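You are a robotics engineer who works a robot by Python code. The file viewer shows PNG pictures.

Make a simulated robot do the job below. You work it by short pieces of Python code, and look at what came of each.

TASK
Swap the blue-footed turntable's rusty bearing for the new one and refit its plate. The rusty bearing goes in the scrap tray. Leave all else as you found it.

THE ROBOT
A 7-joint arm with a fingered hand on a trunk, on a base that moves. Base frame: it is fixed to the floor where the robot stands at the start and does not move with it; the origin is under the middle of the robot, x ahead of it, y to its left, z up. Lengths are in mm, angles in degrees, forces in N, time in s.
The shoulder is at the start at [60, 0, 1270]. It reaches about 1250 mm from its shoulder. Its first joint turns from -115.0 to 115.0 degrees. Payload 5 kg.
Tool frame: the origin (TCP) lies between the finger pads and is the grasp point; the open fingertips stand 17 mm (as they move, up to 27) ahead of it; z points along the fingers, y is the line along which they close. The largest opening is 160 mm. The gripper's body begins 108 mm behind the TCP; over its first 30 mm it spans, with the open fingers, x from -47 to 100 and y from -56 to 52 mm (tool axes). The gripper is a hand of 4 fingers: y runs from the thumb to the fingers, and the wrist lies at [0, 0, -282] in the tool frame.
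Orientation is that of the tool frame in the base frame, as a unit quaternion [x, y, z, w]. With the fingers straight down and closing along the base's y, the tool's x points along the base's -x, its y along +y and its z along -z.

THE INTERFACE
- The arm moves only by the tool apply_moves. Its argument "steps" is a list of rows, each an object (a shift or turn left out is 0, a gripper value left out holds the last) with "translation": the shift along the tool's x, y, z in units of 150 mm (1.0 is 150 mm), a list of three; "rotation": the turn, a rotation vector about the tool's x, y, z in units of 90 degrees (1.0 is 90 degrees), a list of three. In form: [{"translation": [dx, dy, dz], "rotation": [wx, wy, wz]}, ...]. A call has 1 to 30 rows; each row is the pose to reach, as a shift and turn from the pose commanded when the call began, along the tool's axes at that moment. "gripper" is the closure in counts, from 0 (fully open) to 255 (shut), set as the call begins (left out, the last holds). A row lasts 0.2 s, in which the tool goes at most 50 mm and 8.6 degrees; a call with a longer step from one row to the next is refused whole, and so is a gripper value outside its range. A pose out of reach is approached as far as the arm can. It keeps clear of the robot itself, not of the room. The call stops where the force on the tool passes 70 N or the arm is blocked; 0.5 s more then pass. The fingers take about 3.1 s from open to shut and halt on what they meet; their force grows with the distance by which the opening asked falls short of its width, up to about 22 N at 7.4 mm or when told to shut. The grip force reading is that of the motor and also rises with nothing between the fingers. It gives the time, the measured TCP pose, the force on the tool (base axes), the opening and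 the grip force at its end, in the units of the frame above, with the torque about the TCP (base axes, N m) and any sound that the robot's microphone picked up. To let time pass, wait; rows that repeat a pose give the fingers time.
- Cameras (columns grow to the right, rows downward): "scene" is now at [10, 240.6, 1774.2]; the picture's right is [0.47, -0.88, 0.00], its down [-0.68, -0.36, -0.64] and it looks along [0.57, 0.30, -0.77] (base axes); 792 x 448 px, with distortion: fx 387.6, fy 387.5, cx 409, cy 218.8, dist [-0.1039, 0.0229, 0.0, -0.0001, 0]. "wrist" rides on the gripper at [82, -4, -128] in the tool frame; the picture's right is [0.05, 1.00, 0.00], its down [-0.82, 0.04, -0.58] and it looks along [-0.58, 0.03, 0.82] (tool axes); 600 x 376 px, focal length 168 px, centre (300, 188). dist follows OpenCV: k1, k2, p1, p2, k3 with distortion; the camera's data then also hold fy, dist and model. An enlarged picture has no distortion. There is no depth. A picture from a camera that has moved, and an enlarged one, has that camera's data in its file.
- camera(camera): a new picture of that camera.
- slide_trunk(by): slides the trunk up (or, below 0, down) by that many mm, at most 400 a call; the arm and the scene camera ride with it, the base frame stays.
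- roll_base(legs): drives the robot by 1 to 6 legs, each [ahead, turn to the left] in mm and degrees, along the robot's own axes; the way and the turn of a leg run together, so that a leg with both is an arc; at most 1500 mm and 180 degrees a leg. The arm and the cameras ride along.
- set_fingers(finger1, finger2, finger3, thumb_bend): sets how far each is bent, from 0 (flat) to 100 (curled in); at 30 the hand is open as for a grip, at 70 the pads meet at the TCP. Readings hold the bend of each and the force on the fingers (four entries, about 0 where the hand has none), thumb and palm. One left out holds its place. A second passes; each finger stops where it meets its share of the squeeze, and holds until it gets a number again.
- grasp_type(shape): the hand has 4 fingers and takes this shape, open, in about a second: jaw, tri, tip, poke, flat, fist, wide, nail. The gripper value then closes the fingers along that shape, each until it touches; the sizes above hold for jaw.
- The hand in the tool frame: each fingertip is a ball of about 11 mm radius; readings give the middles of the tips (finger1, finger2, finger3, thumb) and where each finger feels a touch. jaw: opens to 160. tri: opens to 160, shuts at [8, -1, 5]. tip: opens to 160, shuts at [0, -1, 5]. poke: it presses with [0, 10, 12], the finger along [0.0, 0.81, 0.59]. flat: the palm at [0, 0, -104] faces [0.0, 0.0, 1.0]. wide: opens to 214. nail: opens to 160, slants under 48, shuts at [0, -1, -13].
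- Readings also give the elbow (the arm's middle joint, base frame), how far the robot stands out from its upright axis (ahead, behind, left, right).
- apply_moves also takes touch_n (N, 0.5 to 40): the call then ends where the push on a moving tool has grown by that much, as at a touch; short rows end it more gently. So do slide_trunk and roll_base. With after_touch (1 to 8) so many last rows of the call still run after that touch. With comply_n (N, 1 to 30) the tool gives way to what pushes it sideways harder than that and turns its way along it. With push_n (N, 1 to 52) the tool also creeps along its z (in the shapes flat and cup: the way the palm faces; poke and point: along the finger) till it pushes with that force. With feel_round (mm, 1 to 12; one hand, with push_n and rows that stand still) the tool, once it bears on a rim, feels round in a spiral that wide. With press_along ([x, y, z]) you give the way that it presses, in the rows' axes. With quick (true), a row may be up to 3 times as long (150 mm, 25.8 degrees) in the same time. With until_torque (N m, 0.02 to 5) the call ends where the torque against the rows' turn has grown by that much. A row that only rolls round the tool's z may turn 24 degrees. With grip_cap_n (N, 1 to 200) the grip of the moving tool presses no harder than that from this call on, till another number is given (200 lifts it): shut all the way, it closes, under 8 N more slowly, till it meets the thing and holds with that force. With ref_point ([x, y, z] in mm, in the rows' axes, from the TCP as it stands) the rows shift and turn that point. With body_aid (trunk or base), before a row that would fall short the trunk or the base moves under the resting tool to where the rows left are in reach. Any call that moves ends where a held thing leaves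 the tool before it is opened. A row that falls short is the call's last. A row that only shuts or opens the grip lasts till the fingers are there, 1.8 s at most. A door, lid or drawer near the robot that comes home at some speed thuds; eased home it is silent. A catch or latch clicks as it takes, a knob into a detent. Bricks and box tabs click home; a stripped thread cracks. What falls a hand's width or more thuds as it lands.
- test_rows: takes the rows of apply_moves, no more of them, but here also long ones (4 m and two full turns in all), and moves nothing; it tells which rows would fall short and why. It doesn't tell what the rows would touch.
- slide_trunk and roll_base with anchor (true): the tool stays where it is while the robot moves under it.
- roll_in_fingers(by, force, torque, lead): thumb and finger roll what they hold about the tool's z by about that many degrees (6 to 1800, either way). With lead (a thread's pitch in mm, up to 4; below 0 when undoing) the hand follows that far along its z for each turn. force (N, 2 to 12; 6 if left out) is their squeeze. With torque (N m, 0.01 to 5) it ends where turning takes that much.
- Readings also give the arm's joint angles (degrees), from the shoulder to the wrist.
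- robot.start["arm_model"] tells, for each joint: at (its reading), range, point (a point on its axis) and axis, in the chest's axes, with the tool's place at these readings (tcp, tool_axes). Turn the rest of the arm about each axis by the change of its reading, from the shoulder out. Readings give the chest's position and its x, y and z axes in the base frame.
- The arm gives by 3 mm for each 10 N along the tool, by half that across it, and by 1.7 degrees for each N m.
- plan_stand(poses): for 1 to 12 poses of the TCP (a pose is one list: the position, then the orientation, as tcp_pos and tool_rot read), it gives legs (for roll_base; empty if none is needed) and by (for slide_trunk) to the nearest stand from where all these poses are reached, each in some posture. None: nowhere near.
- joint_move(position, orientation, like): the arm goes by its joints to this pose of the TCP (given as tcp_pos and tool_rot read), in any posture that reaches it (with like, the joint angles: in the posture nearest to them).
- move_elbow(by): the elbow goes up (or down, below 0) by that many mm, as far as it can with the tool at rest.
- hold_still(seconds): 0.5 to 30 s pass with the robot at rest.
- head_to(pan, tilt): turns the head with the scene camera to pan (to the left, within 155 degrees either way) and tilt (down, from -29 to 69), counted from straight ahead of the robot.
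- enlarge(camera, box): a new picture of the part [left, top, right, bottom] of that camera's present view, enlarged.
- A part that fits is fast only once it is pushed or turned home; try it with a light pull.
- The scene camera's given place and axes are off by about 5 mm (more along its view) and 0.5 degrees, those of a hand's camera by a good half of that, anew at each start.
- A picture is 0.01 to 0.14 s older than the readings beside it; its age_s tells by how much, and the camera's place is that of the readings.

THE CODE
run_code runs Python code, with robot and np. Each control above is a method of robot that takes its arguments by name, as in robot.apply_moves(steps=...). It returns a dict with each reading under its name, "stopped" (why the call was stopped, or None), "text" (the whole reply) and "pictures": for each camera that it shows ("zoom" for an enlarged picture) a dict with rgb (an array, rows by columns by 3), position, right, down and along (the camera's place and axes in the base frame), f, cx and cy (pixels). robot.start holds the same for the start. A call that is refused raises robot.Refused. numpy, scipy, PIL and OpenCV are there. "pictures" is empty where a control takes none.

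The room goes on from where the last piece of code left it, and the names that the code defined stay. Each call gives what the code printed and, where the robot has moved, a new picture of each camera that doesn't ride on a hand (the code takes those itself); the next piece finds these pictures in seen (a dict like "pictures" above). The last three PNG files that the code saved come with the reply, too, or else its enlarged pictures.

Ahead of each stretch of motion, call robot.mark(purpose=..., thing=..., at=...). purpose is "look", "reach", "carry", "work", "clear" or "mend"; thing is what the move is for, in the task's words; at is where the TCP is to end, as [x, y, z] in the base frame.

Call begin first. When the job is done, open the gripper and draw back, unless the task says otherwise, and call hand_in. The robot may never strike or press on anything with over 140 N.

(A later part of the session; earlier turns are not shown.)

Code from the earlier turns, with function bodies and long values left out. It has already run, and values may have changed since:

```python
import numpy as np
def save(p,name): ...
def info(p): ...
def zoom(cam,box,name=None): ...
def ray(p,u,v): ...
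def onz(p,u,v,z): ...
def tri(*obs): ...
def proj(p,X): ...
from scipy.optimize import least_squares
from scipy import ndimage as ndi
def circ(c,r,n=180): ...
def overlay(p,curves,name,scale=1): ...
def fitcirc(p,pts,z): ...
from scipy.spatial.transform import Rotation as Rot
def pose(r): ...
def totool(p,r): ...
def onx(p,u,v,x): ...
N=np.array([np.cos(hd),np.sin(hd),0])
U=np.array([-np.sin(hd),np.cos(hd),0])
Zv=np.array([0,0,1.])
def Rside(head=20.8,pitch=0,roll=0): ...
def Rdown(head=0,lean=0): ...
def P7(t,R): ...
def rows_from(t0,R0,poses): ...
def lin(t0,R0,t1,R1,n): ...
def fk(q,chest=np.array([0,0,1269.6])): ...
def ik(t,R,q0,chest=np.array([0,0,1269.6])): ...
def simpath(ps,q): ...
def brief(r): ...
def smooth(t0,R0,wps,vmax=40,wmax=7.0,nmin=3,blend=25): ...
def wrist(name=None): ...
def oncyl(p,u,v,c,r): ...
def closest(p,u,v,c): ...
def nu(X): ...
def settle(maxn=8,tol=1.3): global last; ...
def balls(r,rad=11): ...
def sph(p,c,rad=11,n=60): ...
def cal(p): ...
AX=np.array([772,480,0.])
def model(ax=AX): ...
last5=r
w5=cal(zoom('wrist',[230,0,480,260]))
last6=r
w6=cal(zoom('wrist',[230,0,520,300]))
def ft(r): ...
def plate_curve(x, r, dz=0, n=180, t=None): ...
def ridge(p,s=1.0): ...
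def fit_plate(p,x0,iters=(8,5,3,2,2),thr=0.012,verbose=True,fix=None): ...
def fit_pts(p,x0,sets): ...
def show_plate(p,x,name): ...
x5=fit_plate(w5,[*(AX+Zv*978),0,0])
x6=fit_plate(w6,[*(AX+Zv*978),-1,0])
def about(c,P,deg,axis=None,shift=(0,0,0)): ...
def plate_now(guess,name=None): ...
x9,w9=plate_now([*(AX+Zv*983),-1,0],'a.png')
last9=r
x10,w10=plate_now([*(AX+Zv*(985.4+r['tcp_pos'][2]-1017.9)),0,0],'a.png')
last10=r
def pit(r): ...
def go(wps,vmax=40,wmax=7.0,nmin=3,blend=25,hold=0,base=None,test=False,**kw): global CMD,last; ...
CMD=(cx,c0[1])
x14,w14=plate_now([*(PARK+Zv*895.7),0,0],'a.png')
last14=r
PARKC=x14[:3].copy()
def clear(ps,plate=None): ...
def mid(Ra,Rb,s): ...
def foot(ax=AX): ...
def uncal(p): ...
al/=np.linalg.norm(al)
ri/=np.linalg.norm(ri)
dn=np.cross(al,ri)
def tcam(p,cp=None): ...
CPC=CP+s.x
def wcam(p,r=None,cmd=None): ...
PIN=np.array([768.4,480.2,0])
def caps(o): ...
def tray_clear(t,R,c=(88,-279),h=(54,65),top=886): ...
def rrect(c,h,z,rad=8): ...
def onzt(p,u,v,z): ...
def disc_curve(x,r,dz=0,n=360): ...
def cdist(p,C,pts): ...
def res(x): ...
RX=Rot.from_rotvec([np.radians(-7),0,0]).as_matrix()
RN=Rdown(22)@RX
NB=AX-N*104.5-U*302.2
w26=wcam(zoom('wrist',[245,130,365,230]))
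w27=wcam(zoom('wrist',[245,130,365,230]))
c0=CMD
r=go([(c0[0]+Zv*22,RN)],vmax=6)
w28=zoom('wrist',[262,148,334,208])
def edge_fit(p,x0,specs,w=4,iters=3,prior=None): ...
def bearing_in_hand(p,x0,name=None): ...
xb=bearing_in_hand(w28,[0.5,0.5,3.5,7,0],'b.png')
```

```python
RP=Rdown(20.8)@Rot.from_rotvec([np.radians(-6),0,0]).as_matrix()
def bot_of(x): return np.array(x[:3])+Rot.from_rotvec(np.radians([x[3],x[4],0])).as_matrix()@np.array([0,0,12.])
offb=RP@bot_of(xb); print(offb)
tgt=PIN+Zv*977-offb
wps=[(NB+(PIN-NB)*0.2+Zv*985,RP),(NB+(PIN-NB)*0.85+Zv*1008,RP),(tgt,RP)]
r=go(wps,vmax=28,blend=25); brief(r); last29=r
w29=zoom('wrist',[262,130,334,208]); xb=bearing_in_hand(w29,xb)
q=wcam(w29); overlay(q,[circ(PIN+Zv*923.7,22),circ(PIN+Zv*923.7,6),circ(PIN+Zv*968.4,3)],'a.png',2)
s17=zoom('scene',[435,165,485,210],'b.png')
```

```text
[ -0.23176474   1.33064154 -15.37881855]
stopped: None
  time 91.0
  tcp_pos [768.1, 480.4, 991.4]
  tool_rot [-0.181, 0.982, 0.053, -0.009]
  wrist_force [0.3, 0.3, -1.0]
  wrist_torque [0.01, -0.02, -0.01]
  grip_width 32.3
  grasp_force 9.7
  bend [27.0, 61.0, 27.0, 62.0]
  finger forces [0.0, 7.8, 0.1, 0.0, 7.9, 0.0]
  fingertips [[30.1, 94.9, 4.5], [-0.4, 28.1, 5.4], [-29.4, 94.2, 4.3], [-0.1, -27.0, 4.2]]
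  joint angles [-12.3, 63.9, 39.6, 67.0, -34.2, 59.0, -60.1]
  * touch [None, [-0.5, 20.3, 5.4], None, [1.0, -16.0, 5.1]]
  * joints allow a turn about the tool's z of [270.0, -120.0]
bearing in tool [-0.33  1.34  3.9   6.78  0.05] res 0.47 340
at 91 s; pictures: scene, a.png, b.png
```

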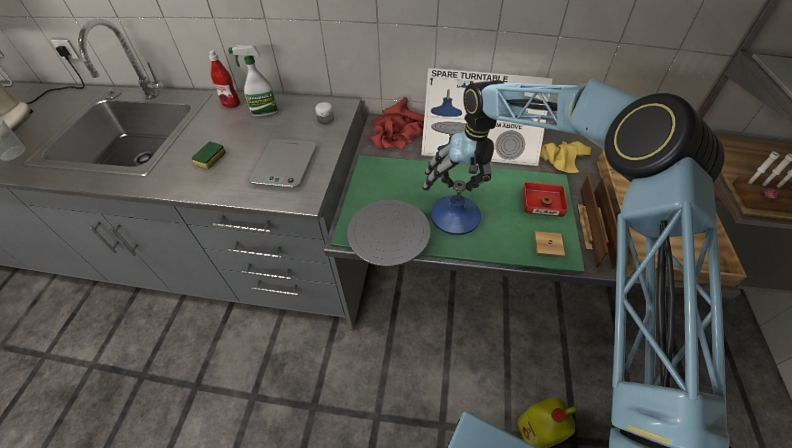

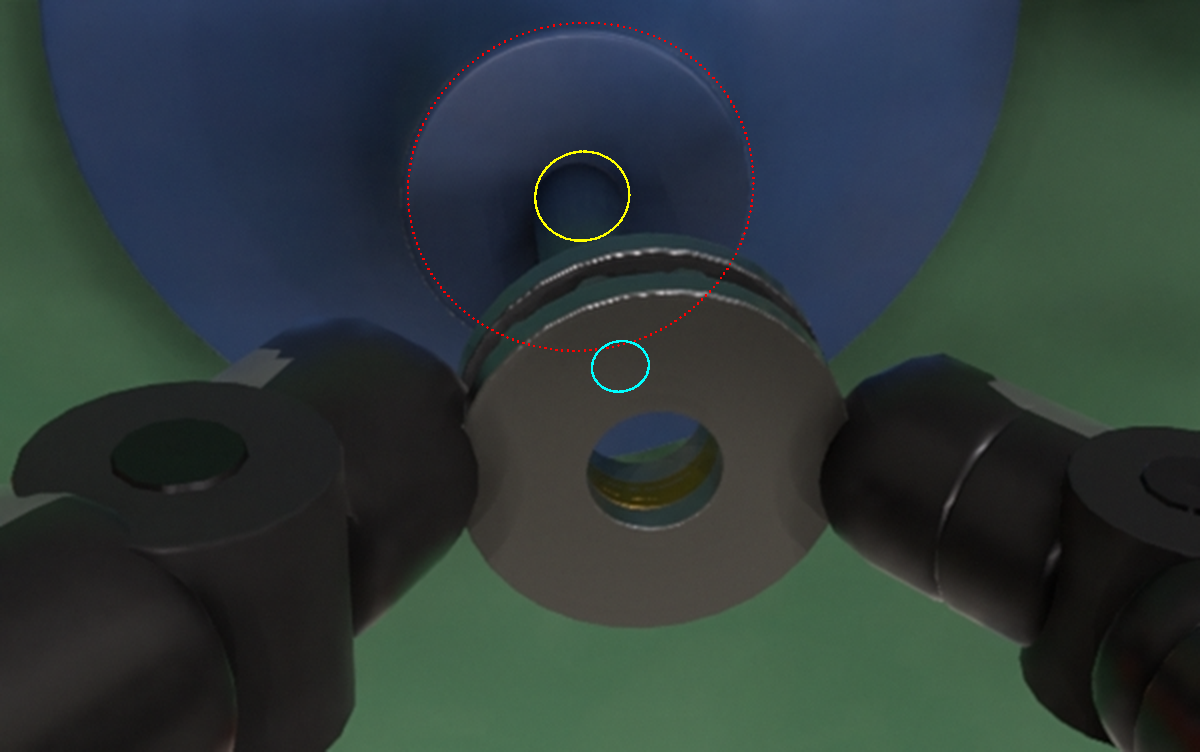

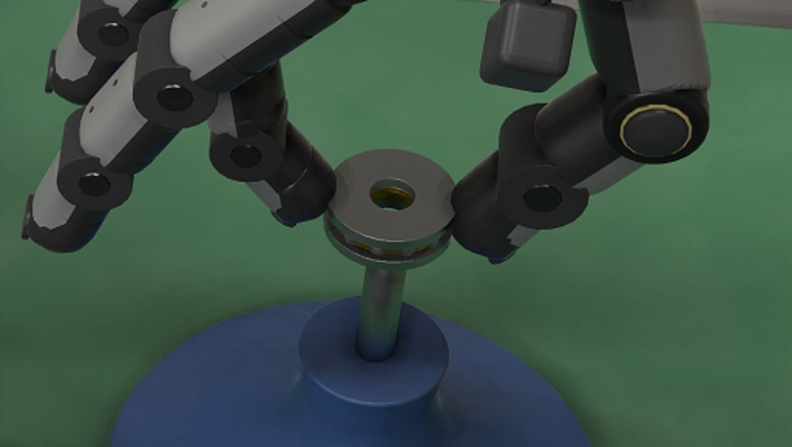

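```python
Rq=np.stack([q['right'],q['down'],q['along']],1)@np.stack([ri,dn,al],1).T; tq=q['position']-Rq@CPC
bb=tq+Rq@bot_of(xb); bt=tq+Rq@xb[:3]
c1,r1,_=fitcirc(q,[(201,98),(376,92),(292,13),(228,45),(350,38),(222,148)],923.7)
c2,r2_,_=fitcirc(q,[(267.5,102),(313,101),(290,81.5)],923.7)
print('bearing bottom',nu(bb),'top',nu(bt),'| foot top',nu(np.r_[c1,0]),r1,'pin base',nu(np.r_[c2,0]),r2_,'| TCP',nu(tq),nu(CMD[0]))
print('scene: bearing top',nu(onz(s17,392.5,194,bt[2])),'pin base',nu(onz(s17,375,346,923.7)),'pin shaft',closest(s17,385,275,PIN),closest(s17,392.5,194,PIN),closest(s17,375,346,PIN))
```

```text
bearing bottom (-2.8, 2.6, 976.0) top (-2.8, 2.7, 988.0) | foot top (-2.5, 1.3, 0.0) 22.0 pin base (-2.0, 1.3, 0.0) 5.8 | TCP (-3.1, 1.0, 991.7) (-3.6, 0.1, 992.4)
scene: bearing top (-1.1, 2.5, 988.0) pin base (-1.3, 1.2, 923.7) pin shaft (-0.1, 956.6) (1.1, 990.0) (-0.1, 925.8)
at 91 s; pictures: none, as the robot has not moved
```

```python
c0=CMD; p1=c0[0]+N*0.4-U*1.3
r=go([(p1-Zv*4,RP),(p1-Zv*53,RP)],vmax=4,blend=2,touch_n=3.5); brief(r); print(ft(r),CMD[0]); last30=r
w30=zoom('wrist',[262,140,334,208]); save(w30,'a.png')
s18=zoom('scene',[435,175,485,215],'b.png')
```

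```text
stopped: None
  time 94.5
  tcp_pos [768.8, 478.0, 940.4]
  tool_rot [-0.182, 0.982, 0.054, -0.011]
  wrist_force [-0.2, -0.1, -0.7]
  wrist_torque [-0.03, 0.01, 0.0]
  grip_width 32.2
  grasp_force 10.3
  bend [27.0, 61.0, 27.0, 62.0]
  finger forces [0.0, 8.1, 0.0, 0.0, 8.1, 0.0]
  fingertips [[30.1, 94.9, 4.5], [-0.4, 28.1, 5.4], [-29.4, 94.2, 4.3], [-0.1, -27.0, 4.2]]
  joint angles [-12.7, 67.5, 38.7, 66.5, -35.8, 56.1, -59.9]
  * touch [None, [-1.1, 19.9, 4.7], None, [0.7, -17.0, 4.5]]
  * joints allow a turn about the tool's z of [280.0, -120.0]
('F n,u,z', array([-0.22, -0.02, -0.7 ]), 'M n,-u,z', array([-0.02, -0.02,  0.  ])) [769.46733406 477.79612786 939.37881855]
at 95 s; pictures: scene, a.png, b.png
```

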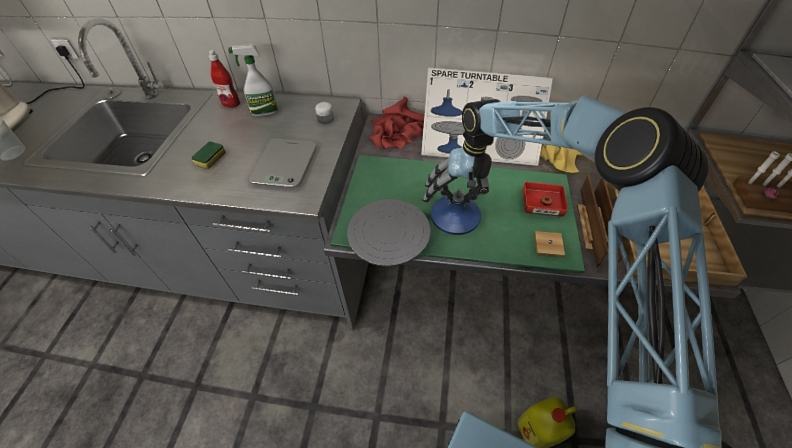

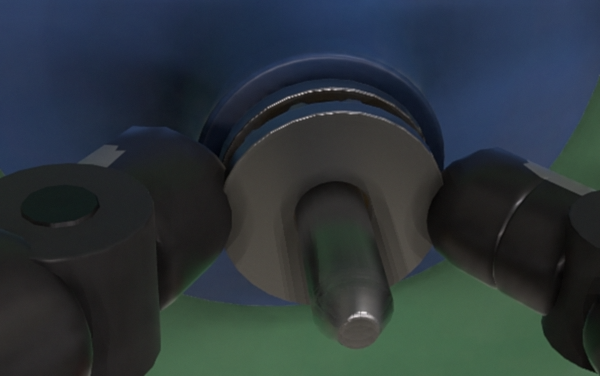

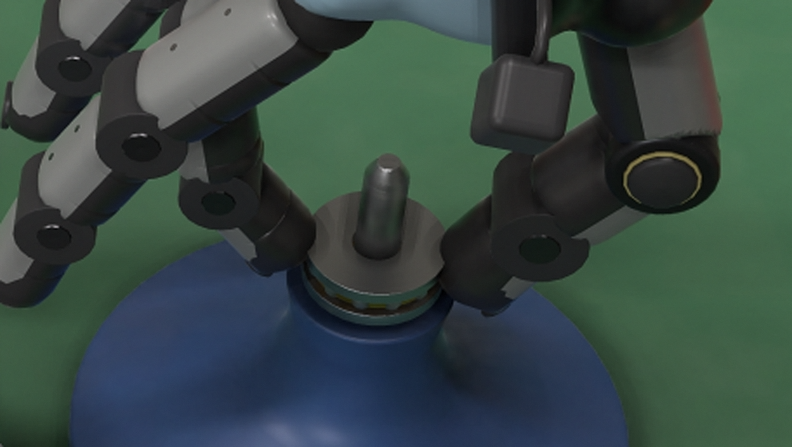

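```python
c0=CMD
r=go([(c0[0]-Zv*2,RP)],vmax=1,touch_n=2.5); print(r['stopped'],r['tcp_pos'],ft(r),r['finger forces'])
robot.mark(purpose='clear',thing='new bearing',at=[float(a) for a in PIN+Zv*1005])
r=robot.apply_moves(steps=[dict(translation=[0,0,0])]*2,gripper=158,grip_cap_n=200); last=r; print(r['grip_width'],r['finger forces'],r['fingertips'])
c0=CMD
r=go([(c0[0]+Zv*45,RP),(PIN-N*15+Zv*1008,RP)],vmax=20,blend=12); brief(r); last31=r
w31=wcam(zoom('wrist',[270,120,335,190])); 
overlay(w31,[circ(PIN+Zv*923.7,22),circ(PIN+Zv*935.7,19),circ(PIN+Zv*968.4,3)],'a.png',2)
s19=zoom('scene',[425,180,490,240],'b.png')
```

```text
None [769.8, 479.7, 937.4] ('F n,u,z', array([0.96, 0.28, 0.1 ]), 'M n,-u,z', array([-0.03, -0.  ,  0.01])) [0.0, 8.2, 0.0, 0.1, 8.4, 0.1]
59.7 [0.1, 0.0, 0.0, 0.0, 0.1, 0.0] [[29.6, 121.0, -11.3], [-0.2, 41.4, 7.3], [-29.2, 123.7, -13.4], [0.2, -43.1, 3.2]]
stopped: None
  time 99.2
  tcp_pos [753.7, 475.1, 1008.5]
  tool_rot [-0.182, 0.982, 0.054, -0.011]
  wrist_force [0.6, -0.6, 0.6]
  wrist_torque [0.01, 0.01, -0.01]
  grip_width 59.8
  grasp_force 0.0
  bend [6.0, 55.0, 2.0, 55.0]
  finger forces [0.0, 0.0, 0.0, 0.0, 0.0, 0.1]
  fingertips [[29.8, 118.6, -9.2], [-0.2, 41.4, 7.3], [-29.9, 124.0, -14.8], [0.2, -43.1, 3.2]]
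  joint angles [-11.4, 61.2, 40.0, 70.6, -33.7, 58.3, -59.1]
  * joints allow a turn about the tool's z of [280.0, -130.0]
at 99 s; pictures: scene, a.png, b.png
```

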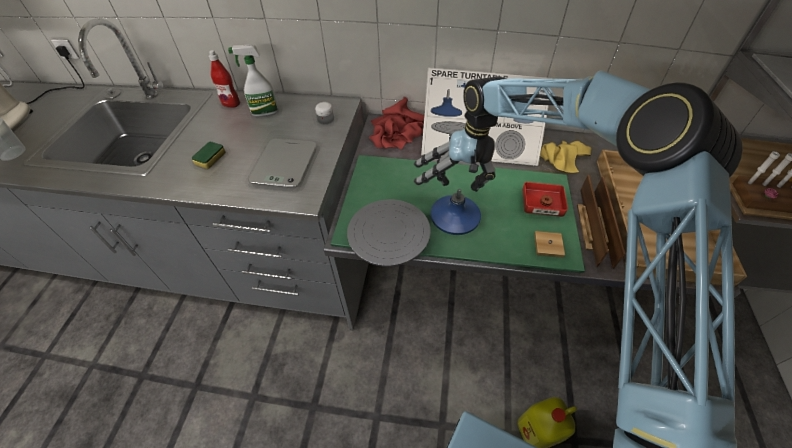

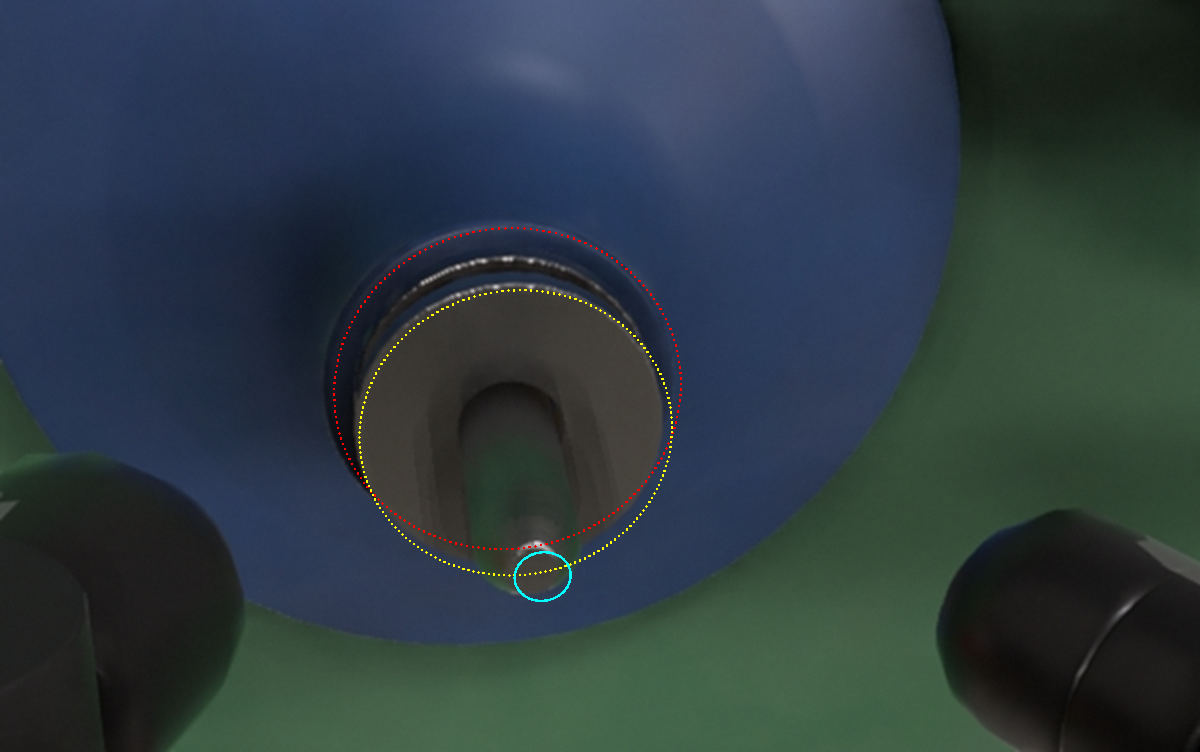

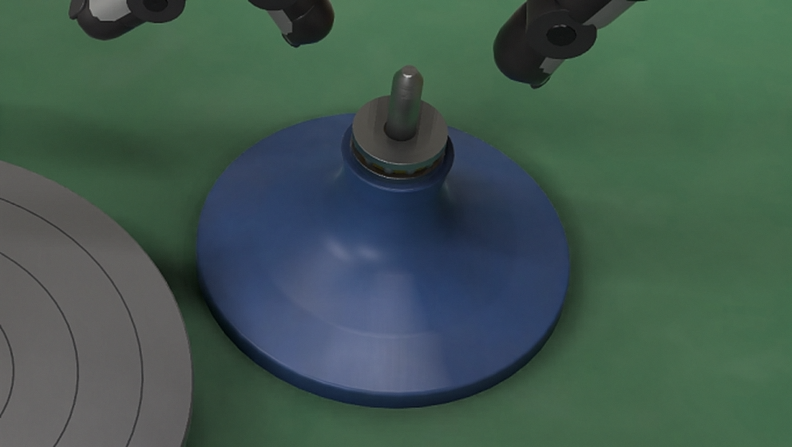

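```python
PK=np.r_[PARKC[:2],0]; print(nu(PARKC))
RG2=Rside(pitch=-6.6)
preP=PK-N*155+Zv*918.5
wpsB=[(AX-N*110+U*55+Zv*1030,mid(RG2,RP,0.75)),(AX-N*285+U*160+Zv*985,mid(RG2,RP,0.2)),(PK-N*180+Zv*922,RG2),(preP,RG2)]
HP=np.array([[x,y,z] for x in(-45,0,45) for y,z in[(110,-20),(105,12),(60,19),(0,19),(-55,19),(-80,-55),(90,-60),(57,-167),(-57,-167),(55,-300),(-55,-300)]]+[[100,0,-108],[100,0,-150]],float)
ps=smooth(*CMD,wpsB,40,7.5,3,30); print(len(ps),clear(ps))
print(go(wpsB,wmax=7.5,blend=30,test=True)['text'])
robot.mark(purpose='reach',thing='plate',at=[float(a) for a in PK-N*38+Zv*921])
r=robot.set_fingers(finger1=54,finger2=54,finger3=54,thumb_bend=74); last=r; print(r['bend'],r['fingertips'])
r=go(wpsB,wmax=7.5,blend=30); brief(r); last32=r
w32=wcam(zoom('wrist',[300,20,420,220])); x32=fit_plate(w32,[*PARKC,0,0],iters=(5,3,2,2)); show_plate(w32,x32,'a.png')
print([nu(c) for c in balls(r)],pit(r))
```

```text
(-120.3, 191.3, 896.1)
19 [86. 23. 23.]
every row is in reach
fingertips at the last pose, as now bent (base frame): [[435.0, 525.0, 802.0], [449.0, 562.0, 877.0], [409.0, 579.0, 798.0], [455.0, 565.0, 961.0]]
[32.0, 54.0, 33.0, 73.0] [[30.0, 86.1, 9.6], [0.5, 42.1, 6.2], [-29.5, 83.7, 10.1], [-0.4, -4.6, -0.9]]
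stopped: None
  time 104.9
  tcp_pos [444.9, 562.6, 919.7]
  tool_rot [0.613, -0.425, 0.378, -0.549]
  wrist_force [-1.2, 1.5, 0.0]
  wrist_torque [-0.01, 0.03, -0.07]
  grip_width 41.3
  grasp_force 0.0
  bend [54.0, 54.0, 54.0, 73.0]
  finger forces [0.0, 0.0, 0.0, 0.0, 0.0, 0.0]
  fingertips [[30.7, 41.7, 6.6], [0.1, 42.0, 6.3], [-30.0, 42.6, 6.7], [-0.4, -4.6, -0.9]]
  joint angles [-74.6, 68.1, 0.5, 117.3, -126.4, 87.0, 4.3]
  * joints allow a turn about the tool's z of [200.0, -160.0]
n 434 med 0.01 centre (-120.8, 191.8, 894.7) tilt up,roll [-0.01 -0.06]
[(-274.6, 162.8, 877.4), (-274.9, 193.4, 877.3), (-274.5, 223.5, 876.7), (-276.8, 193.8, 924.4)] -6.43
at 105 s; pictures: scene, a.png
```

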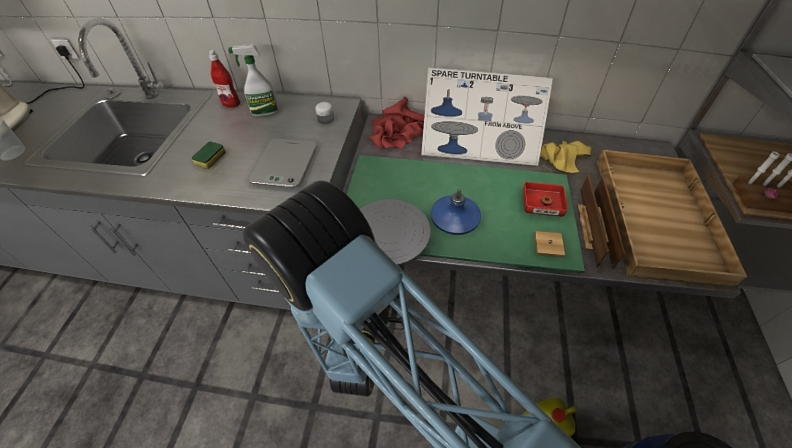

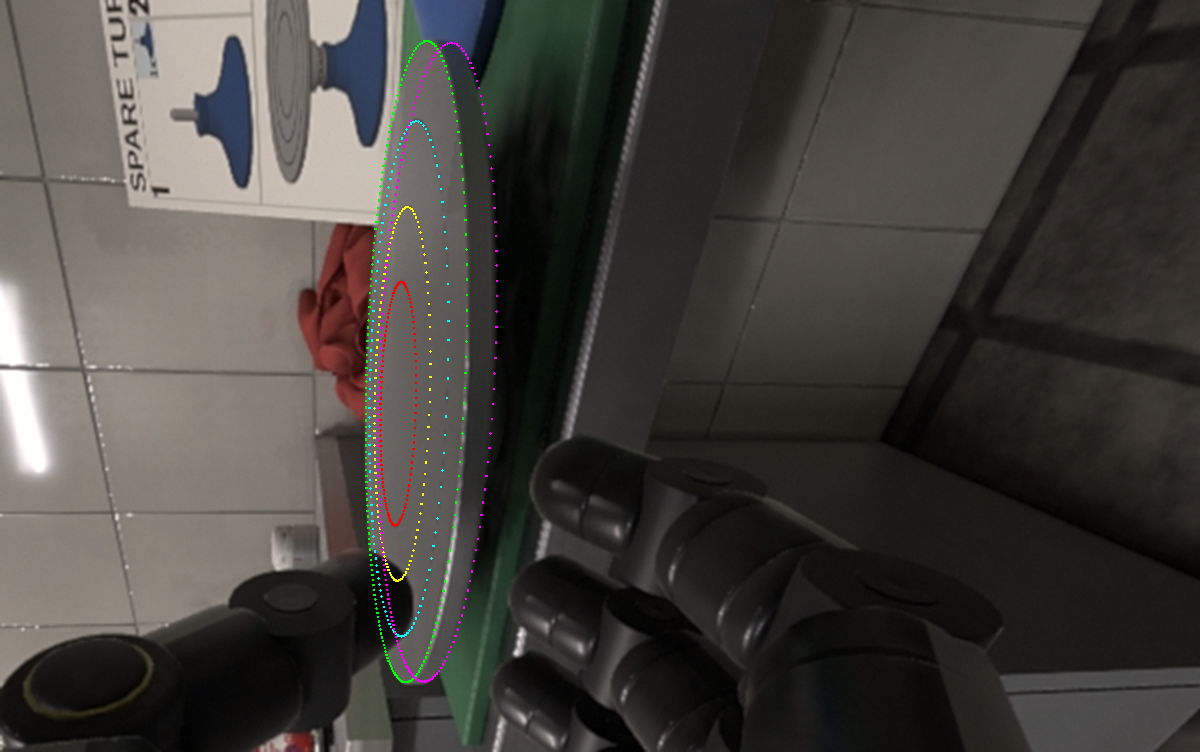

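```python
def toolpose(q):
    Rq=np.stack([q['right'],q['down'],q['along']],1)@np.stack([ri,dn,al],1).T; return q['position']-Rq@CPC,Rq
def plate_tool(q,x):
    tq,Rq=toolpose(q); nrm=Rot.from_rotvec(np.radians(x[3])*(-U)+np.radians(x[4])*N).as_matrix()@Zv
    c=Rq.T@(x[:3]-tq); nt=Rq.T@nrm
    return c.round(1),np.round([np.degrees(np.arctan2(-nt[2],-nt[1])),np.degrees(np.arcsin(nt[0]))],2)
for nm,w,rr,x in [('slid in',w5,last5,x5),('clamped',w6,last6,x6),('carried',w10,last10,x10),('released',w14,last14,x14)]:
    q=wcam(uncal(w),rr); xx=fit_plate(q,x-np.array([1,-1,1.3,0,0]),verbose=False); print(nm,nu(xx[:3]),xx[3:].round(2),plate_tool(q,xx))
PK=AX-N*120.6+U*191.5
r=go([(PK-N*140+Zv*917,RG2),(PK-N*38.5+Zv*917.3,RG2)],vmax=12,blend=4,touch_n=4); brief(r); last33=r
w33=wcam(zoom('wrist',[230,0,520,300])); x33=fit_plate(w33,[*(PK+Zv*894.7),0,0]); print(plate_tool(w33,x33)); show_plate(w33,x33,'a.png')
```

```text
slid in (-1.8, 2.6, 977.0) [-0.05 -0.03] (array([-0.9, 17.2, 39.7]), array([ 6.13, -0.26]))
clamped (-1.7, 1.5, 976.7) [-1.31  0.09] (array([-1.3, 25.4, 41.1]), array([ 4.  , -0.13]))
carried (0.2, 2.2, 1039.5) [ 0.75 -0.1 ] (array([-1.3, 35.2, 42.8]), array([-1.04, -0.1 ]))
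released (-121.0, 192.6, 894.5) [-0.4  -0.03] (array([-1.7, 22.4, 42.9]), array([ 5.71, -0.13]))
stopped: None
  time 110.0
  tcp_pos [554.6, 602.1, 917.5]
  tool_rot [0.613, -0.426, 0.377, -0.549]
  wrist_force [-1.1, 0.0, -0.7]
  wrist_torque [0.06, -0.04, -0.02]
  grip_width 41.3
  grasp_force 0.8
  bend [54.0, 54.0, 54.0, 73.0]
  finger forces [0.0, 1.5, 0.1, 0.0, 0.1, 0.0]
  fingertips [[30.7, 41.7, 6.6], [0.1, 42.0, 6.3], [-30.0, 42.6, 6.7], [-0.4, -4.6, -0.9]]
  joint angles [-69.3, 69.1, -4.5, 107.4, -133.0, 78.0, 0.5]
  * touch [None, [0.2, 41.5, -76.9], None, None]
  * joints allow a turn about the tool's z of [210.0, -180.0]
n 633 med 0.0 centre (-120.3, 191.6, 894.4) tilt up,roll [-0.05 -0.04]
(array([ 0. , 18.6, 41.7]), array([ 6.43, -0.31]))
at 110 s; pictures: scene, a.png
```

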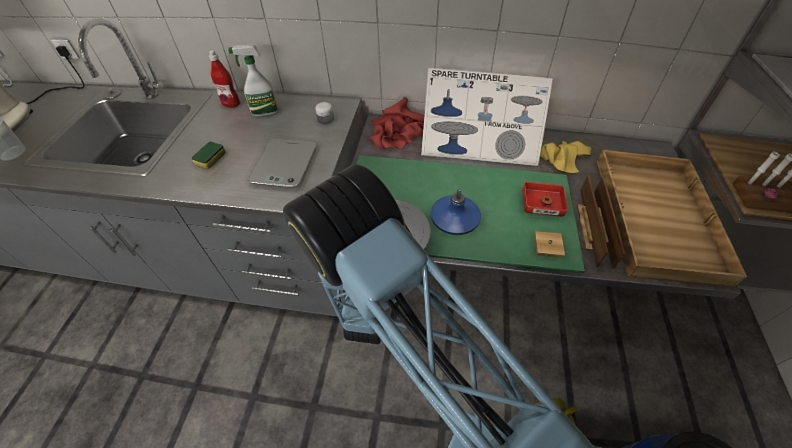

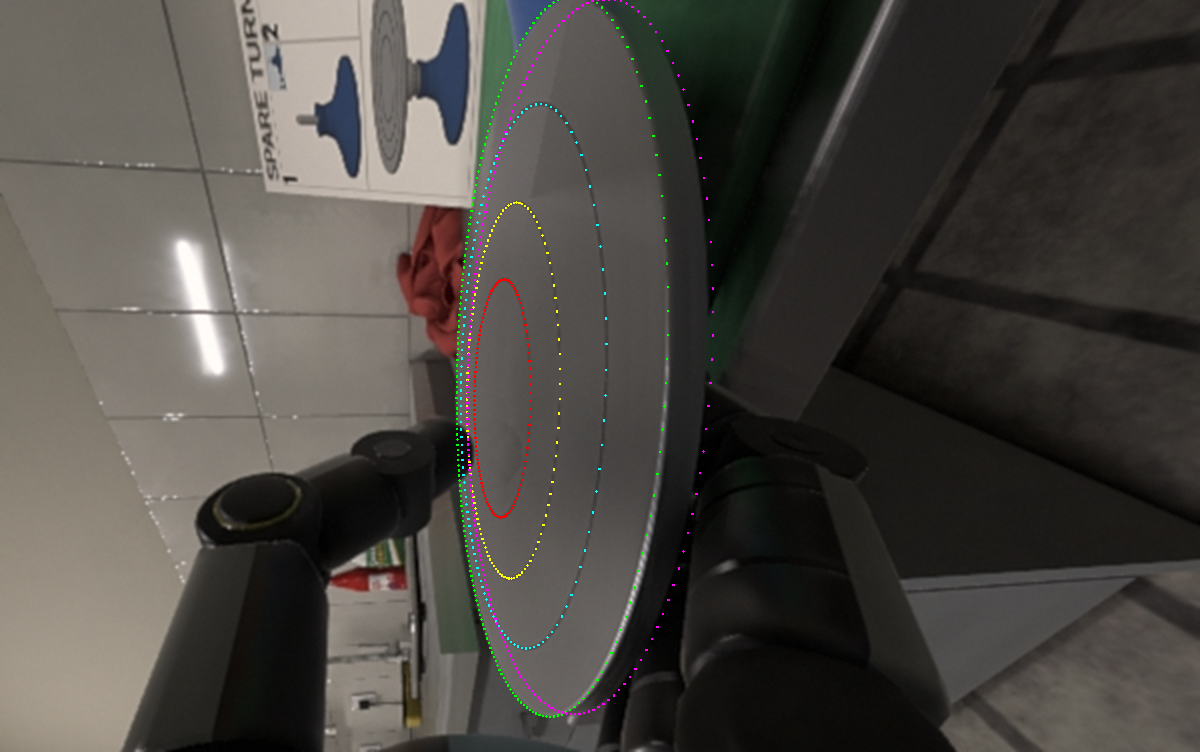

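```python
t,R=CMD; Prim=t+R@np.array([0,41.5,-77])
r=go([about(CMD,Prim,2.2)],vmax=2,wmax=1.0); print(r['finger forces'],r.get('touch'),pit(r),r['tcp_pos'])
r=robot.set_fingers(thumb_bend=100); last=r; 
r=robot.hold_still(seconds=0.5); last=r; brief(r); print(ft(r),pit(r))
w34=wcam(zoom('wrist',[230,0,520,300])); x34=fit_plate(w34,[*(PK+Zv*894.7),-1,0]); print(plate_tool(w34,x34)); show_plate(w34,x34,'a.png'); print(nu(CMD[0]))
```

```text
[0.4, 2.1, 0.5, 0.0, 0.0, 0.1] [[30.2, 33.7, 6.6], [0.9, 39.6, -77.8], [-30.1, 32.1, 6.2], None] -4.41 [553.7, 602.0, 921.3]
stopped: None
  time 112.7
  tcp_pos [552.9, 601.6, 923.7]
  tool_rot [0.6, -0.415, 0.388, -0.563]
  wrist_force [-2.8, -1.0, 5.1]
  wrist_torque [0.12, -0.32, 0.0]
  grip_width 33.8
  grasp_force 25.0
  bend [53.0, 52.0, 53.0, 92.0]
  finger forces [4.5, 15.1, 4.4, 0.0, 26.4, 0.0]
  fingertips [[30.0, 45.1, 7.9], [-0.1, 45.3, 6.9], [-29.9, 44.6, 6.6], [0.4, 19.0, -20.6]]
  joint angles [-69.5, 69.8, -4.6, 107.0, -132.7, 80.9, 0.7]
  * mean force [-2.15, -0.4, 4.44]
  * touch [[30.6, 36.2, 6.9], [0.4, 42.2, -78.2], [-30.1, 37.1, 7.2], [0.9, 30.4, -10.1]]
('F n,u,z', array([-2.15,  0.39,  4.44]), 'M n,-u,z', array([-0.  ,  0.34,  0.  ])) -3.71
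n 586 med 0.02 centre (-121.1, 191.9, 895.4) tilt up,roll [-0.07 -0.03]
(array([-0.1, 25.6, 41.5]), array([ 3.62, -0.16]))
(-160.4, 191.5, 920.4)
at 113 s; pictures: scene, a.png
```

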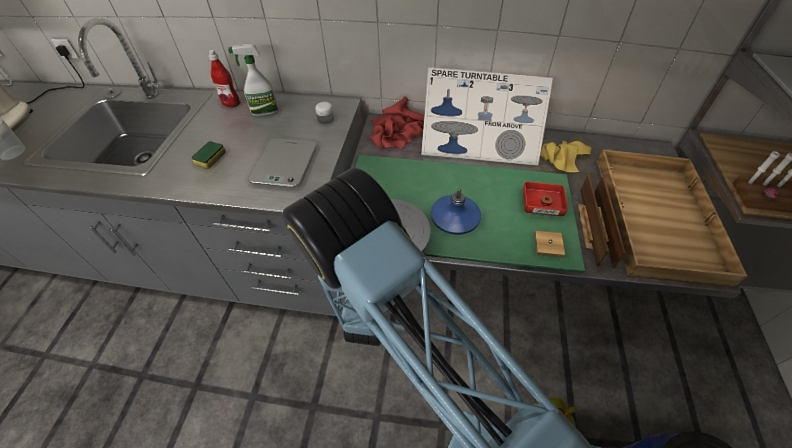

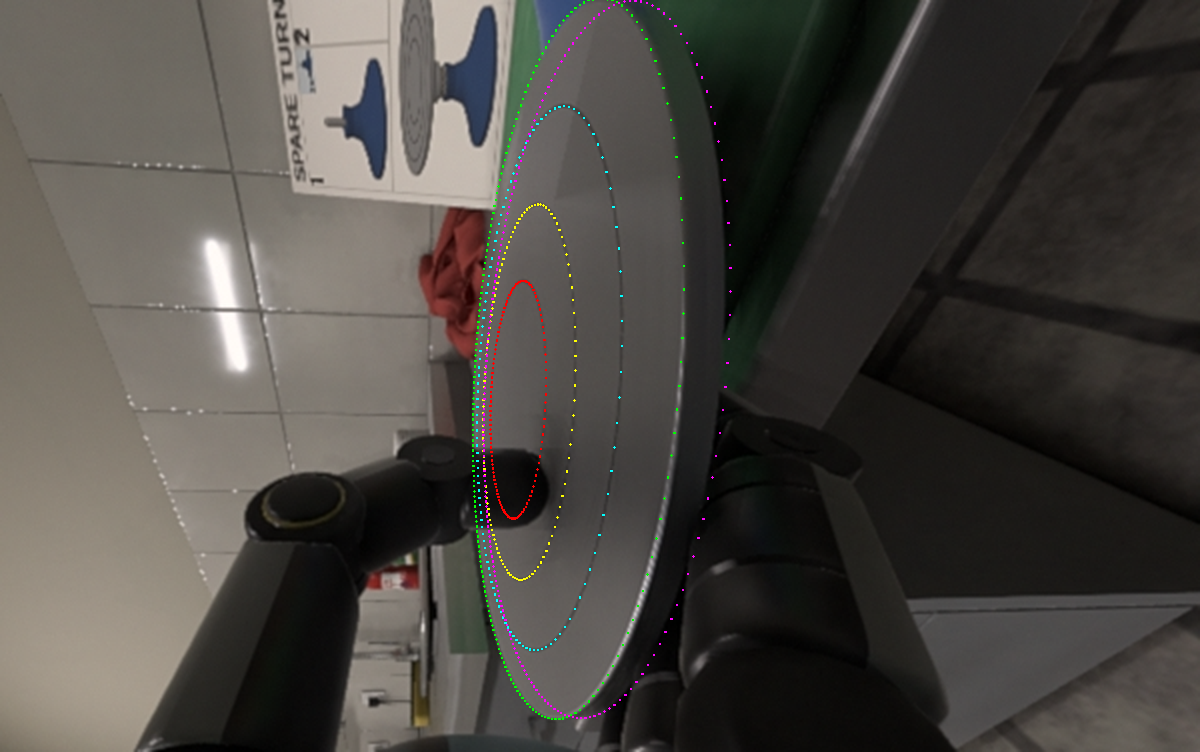

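```python
RC=Rside(pitch=1.3)
robot.mark(purpose='carry',thing='plate',at=[float(a) for a in PIN-N*43.7+Zv*1011])
r=go([(PK-N*43.5+Zv*932,RC),(PK-N*43.5+Zv*945,RC)],vmax=3.5,wmax=1.6,blend=3,hold=2); brief(r); print(ft(r),pit(r))
w35=wcam(zoom('wrist',[230,0,520,300])); x35=fit_plate(w35,[*(PK+Zv*(r['tcp_pos'][2]-34)),0,0]); print(plate_tool(w35,x35)); show_plate(w35,x35,'a.png')
```

```text
stopped: None
  time 115.3
  tcp_pos [549.4, 601.7, 944.4]
  tool_rot [-0.577, 0.399, -0.404, 0.587]
  wrist_force [-0.8, 0.0, -9.8]
  wrist_torque [-0.17, 0.45, 0.01]
  grip_width 37.3
  grasp_force 21.5
  bend [49.0, 49.0, 49.0, 97.0]
  finger forces [8.9, 9.2, 8.9, 0.0, 15.9, 0.0]
  fingertips [[30.1, 52.4, 6.8], [0.7, 52.9, 7.1], [-30.4, 52.2, 7.4], [1.2, 23.2, -23.5]]
  joint angles [-70.9, 69.9, -5.7, 107.4, -131.8, 85.1, 1.6]
  * mean force [0.27, 0.08, -10.96]
  * touch [[30.1, 44.1, 7.0], [0.1, 43.9, 8.7], [-29.3, 44.0, 7.1], [0.2, 34.2, -16.2]]
  * joints allow a turn about the tool's z of [200.0, -190.0]
('F n,u,z', array([  0.28,  -0.02, -10.96]), 'M n,-u,z', array([ 0.  , -0.48,  0.01])) 0.9
n 593 med 0.02 centre (-120.8, 192.5, 909.1) tilt up,roll [-0.8   0.04]
(array([-0.1, 36.4, 42.7]), array([-1.74, -0.05]))
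at 115 s; pictures: scene, a.png
```

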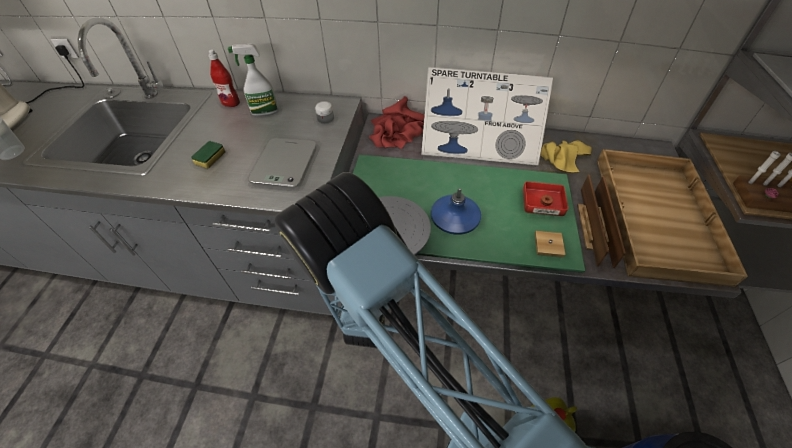

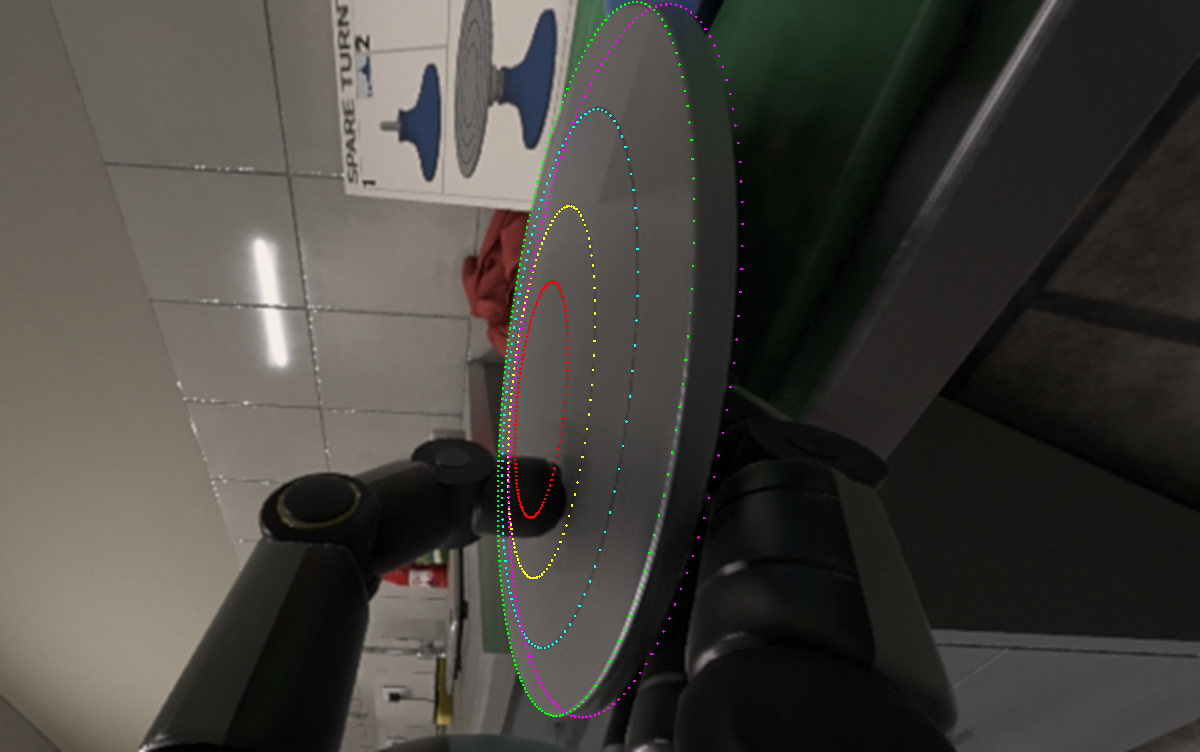

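```python
RC=Rside(pitch=1.9)
offp=-RC@np.array([-0.1,36.4,42.7]); print(offp@N,offp@U,offp[2])
PINc=AX-N*2.6+U*1.5
wps=[(PK+Zv*975+offp,RC),(PK+(PINc-PK)*0.3+Zv*1032+offp,RC),(PINc+Zv*1032+offp,RC),(PINc+Zv*1018+offp,RC)]
r=go(wps,vmax=16,blend=20,hold=2); brief(r); print(ft(r),pit(r)); last36=r
w36=wcam(zoom('wrist',[230,0,520,300])); x36=fit_plate(w36,[*(PINc+Zv*1018),0,0]); print(plate_tool(w36,x36)); show_plate(w36,x36,'a.png')
w36b=wcam(zoom('wrist',[380,70,550,260]))
overlay(w36b,[circ(PINc+Zv*923.7,22),circ(PINc+Zv*935.7,19),circ(PINc+Zv*852.5,78,360),circ(PINc+Zv*860.5,78,360)],'b.png',2)
```

```text
-43.88337271405538 -0.10000000000000119 34.96426174308989
stopped: None
  time 121.2
  tcp_pos [728.9, 465.5, 1054.3]
  tool_rot [-0.573, 0.396, -0.408, 0.59]
  wrist_force [-1.2, 0.2, -10.8]
  wrist_torque [-0.18, 0.46, 0.01]
  grip_width 37.6
  grasp_force 20.6
  bend [49.0, 49.0, 49.0, 98.0]
  finger forces [8.6, 9.7, 8.7, 0.0, 15.3, 0.0]
  fingertips [[30.1, 52.4, 6.8], [0.7, 52.9, 7.1], [-30.4, 52.2, 7.4], [0.4, 22.5, -25.3]]
  joint angles [-57.2, 59.7, -17.2, 115.2, -152.5, 79.4, 10.3]
  * mean force [-0.12, -0.01, -10.79]
  * touch [[29.8, 44.1, 7.0], [-0.1, 44.8, 8.1], [-30.3, 44.6, 6.1], [-0.4, 36.0, -16.1]]
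  * joints allow a turn about the tool's z of [180.0, -190.0]
('F n,u,z', array([ -0.12,   0.03, -10.79]), 'M n,-u,z', array([-0.  , -0.49,  0.01])) 1.69
n 652 med 0.24 centre (-1.5, 1.8, 1018.4) tilt up,roll [-0.09 -0.05]
(array([-0.2, 36.8, 42.7]), array([-1.78, -0.02]))
at 121 s; pictures: scene, a.png, b.png
```

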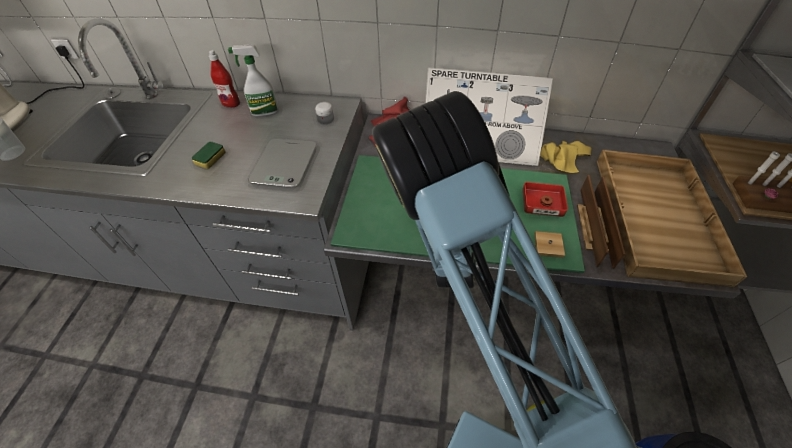

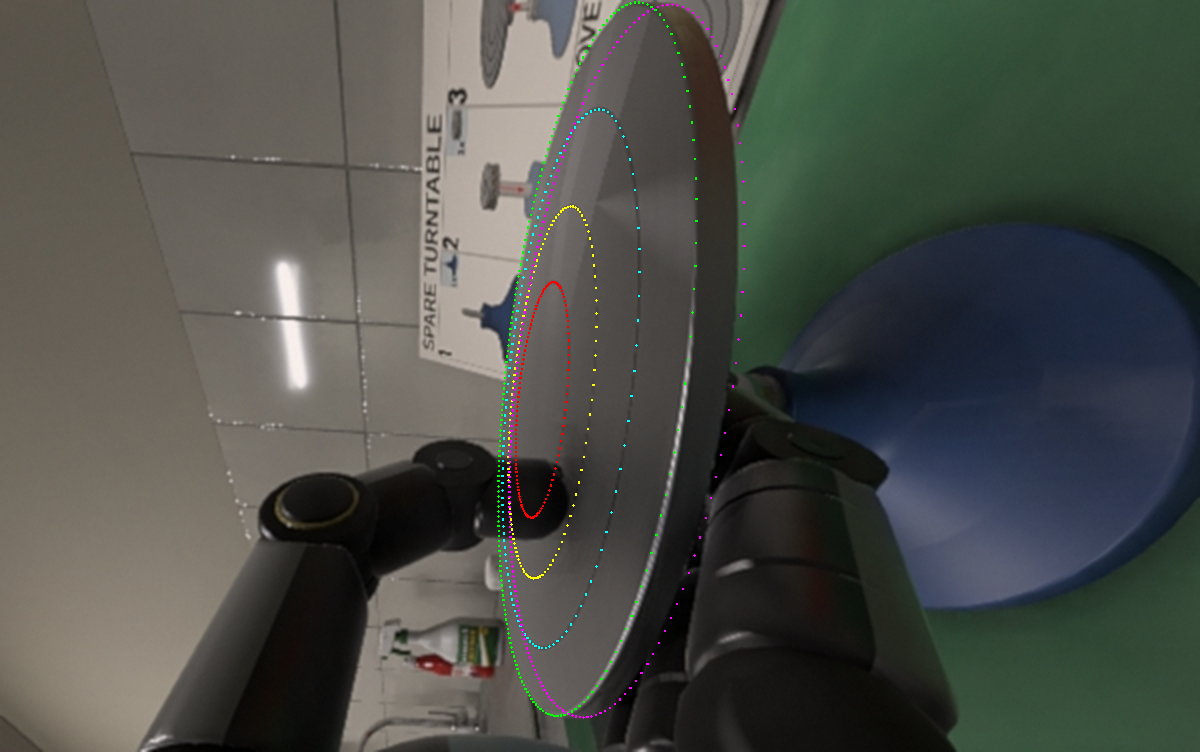

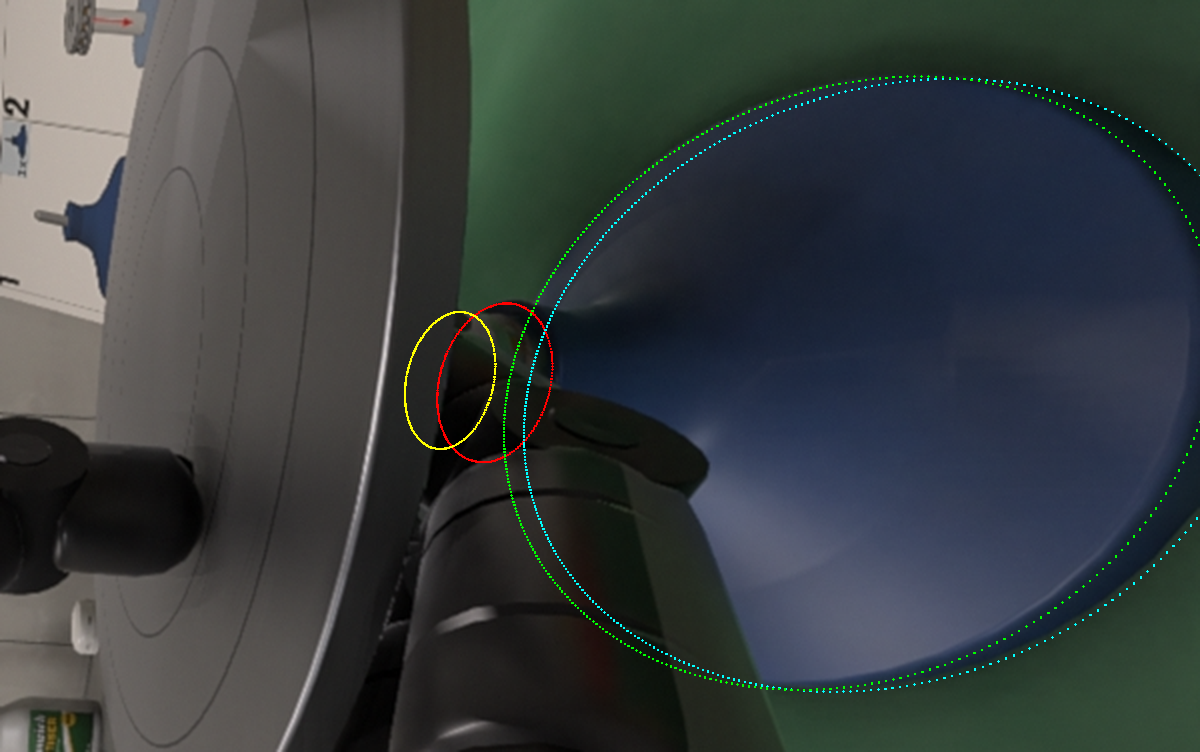

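```python
def fit_foot(p,c0,rad=77.5,h=8.0,name=None,free_r=False):
    im=ndi.gaussian_filter(np.asarray(p['rgb']).astype(float),(0.8,0.8,0)); B=(im[...,2]-im[...,1])/(im[...,2]+im[...,1]+8)
    H,Wd=B.shape; x=np.array(list(c0)+[rad],float); t=np.linspace(0,2*np.pi,240,endpoint=False)
    def pts(y,tt,top): return np.stack([y[0]+y[3]*np.cos(tt),y[1]+y[3]*np.sin(tt),y[2]+h*top],1)
    for w in (8,4,3):
        o=np.array(p['position']); top=((np.cos(t)*(o[0]-x[0])+np.sin(t)*(o[1]-x[1]))<x[3]).astype(float)
        uv=proj(p,pts(x,t,top));tg=proj(p,pts(x,t+1e-3,top))-uv;tg/=np.linalg.norm(tg,axis=1)[:,None];nn=np.c_[-tg[:,1],tg[:,0]]
        cen=proj(p,x[:3])[0]; nn*=np.sign(((uv-cen)*nn).sum(1))[:,None]
        ks=np.arange(-w,w+.01,.25);I=[];Q=[]
        for i in range(len(t)):
            if not(w+1<uv[i,0]<Wd-w-1 and w+1<uv[i,1]<H-w-1): continue
            q=uv[i]+np.outer(ks,nn[i])-0.5; v=ndi.map_coordinates(B,[q[:,1],q[:,0]],order=1)
            if v[0]>0.05 and v[-1]<-0.06:
                m=(v[0]+v[-1])/2;j=np.argmax(v<m);I.append(i);Q.append(uv[i]+ks[j]*nn[i])
        I=np.array(I);Q=np.array(Q)
        s=least_squares(lambda y:np.r_[((proj(p,pts(y,t[I],top[I]))-Q)*nn[I]).sum(1),(y[3]-rad)*(0 if free_r else 100)],x,loss='soft_l1',f_scale=0.5);x=s.x
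    print('foot',nu(x[:3]),round(x[3],1),'n',len(I),'res',np.median(np.abs(s.fun)).round(2))
    return x
for nm,w,rr,x in [('slid in',w5,last5,x5),('lifted 7',w9,last9,x9),('lifted 62',w10,last10,x10)]:
    q=wcam(uncal(w),rr); xx=fit_plate(q,x-np.array([1,-1,1.3,0,0]),verbose=False); f=fit_foot(q,PINc+Zv*852)
    print(nm,'plate',nu(xx[:3]),xx[3:].round(2),'plate-foot',np.round([(xx[:3]-f[:3])@N,(xx[:3]-f[:3])@U,xx[2]-f[2]],1))
w36c=wcam(zoom('wrist',[290,0,570,300]))
for q in (w36,w36b,w36c):
    f=fit_foot(q,PINc+Zv*852); print('now plate-foot',np.round([(x36[:3]-f[:3])@N,(x36[:3]-f[:3])@U,x36[2]-f[2]],1))
```

```text
foot (-3.3, 2.3, 854.5) 77.5 n 80 res 0.21
slid in plate (-1.8, 2.6, 977.0) [-0.05 -0.03] plate-foot [  1.5   0.3 122.4]
foot (-4.2, 1.7, 854.4) 77.5 n 95 res 0.2
lifted 7 plate (-2.6, 2.8, 983.8) [ 0.02 -0.07] plate-foot [  1.6   1.1 129.4]
foot (-3.2, 1.6, 855.3) 77.5 n 107 res 0.21
lifted 62 plate (0.2, 2.2, 1039.5) [ 0.75 -0.1 ] plate-foot [  3.4   0.6 184.2]
foot (-3.4, 0.9, 854.9) 77.5 n 111 res 0.15
now plate-foot [  1.9   0.9 163.6]
foot (-3.1, 0.8, 854.3) 77.5 n 104 res 0.15
now plate-foot [  1.6   1.  164.1]
foot (-3.3, 0.9, 854.8) 77.5 n 111 res 0.16
now plate-foot [  1.9   0.9 163.6]
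at 121 s; pictures: 223_zoom.png
```

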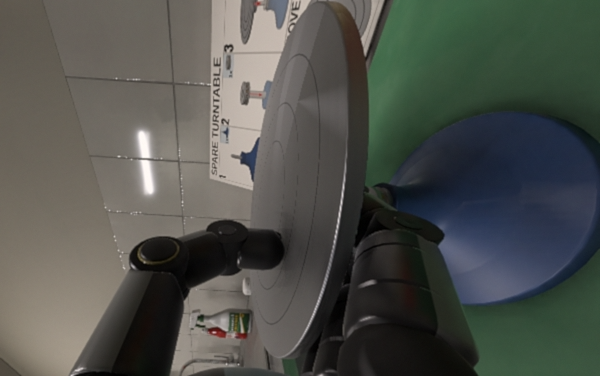

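```python
c0=CMD; p1=c0[0]-N*0.3-U*0.3
r=go([(p1-Zv*3,c0[1]),(p1-Zv*44,c0[1])],vmax=3,blend=1,touch_n=4); brief(r); print(ft(r),pit(r),nu(CMD[0]))
w37=wcam(zoom('wrist',[230,0,540,300])); x37=fit_plate(w37,[*(x36[:3]+Zv*(r['tcp_pos'][2]-1054.3)),0,0]); print(plate_tool(w37,x37)); show_plate(w37,x37,'a.png')
f=fit_foot(w37,PINc+Zv*854); print('plate-foot',np.round([(x37[:3]-f[:3])@N,(x37[:3]-f[:3])@U,x37[2]-f[2]],1))
```

```text
stopped: stopped in row 17: the force on the tool changed by as much as was asked; the commanded pose now lies on the row's line, as far along as the tool got
  time 125.1
  tcp_pos [727.1, 464.5, 1013.1]
  tool_rot [-0.571, 0.395, -0.408, 0.593]
  wrist_force [1.2, -0.1, -7.4]
  wrist_torque [-0.13, 0.32, 0.0]
  grip_width 37.7
  grasp_force 20.5
  bend [49.0, 49.0, 49.0, 97.0]
  finger forces [7.8, 8.9, 7.9, 0.1, 16.0, 0.1]
  fingertips [[30.1, 52.4, 6.8], [0.7, 52.9, 7.1], [-30.4, 52.2, 7.4], [0.4, 22.5, -25.3]]
  joint angles [-56.7, 64.6, -16.5, 112.7, -151.5, 81.7, 11.3]
  * touch [[30.4, 43.3, 7.1], [0.4, 44.2, 7.1], [-30.1, 43.8, 7.5], [-0.3, 35.4, -15.9]]
  * joints allow a turn about the tool's z of [180.0, -180.0]
  * stopped in row 17 the force on the tool changed by as much as was asked; the commanded pose now lies on the row's line, as far along as the tool got
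('F n,u,z', array([ 1.09, -0.52, -7.4 ]), 'M n,-u,z', array([-0.01, -0.35,  0.  ])) 2.07 (-46.8, 1.1, 1013.1)
n 647 med 0.24 centre (-3.1, 1.6, 977.7) tilt up,roll [0.78 0.01]
(array([-0.2, 36.4, 42.8]), array([-1.21, -0.08]))
foot (-3.5, 1.7, 854.7) 77.5 n 82 res 0.18
plate-foot [ 4.00e-01 -1.00e-01  1.23e+02]
at 125 s; pictures: scene, a.png
```

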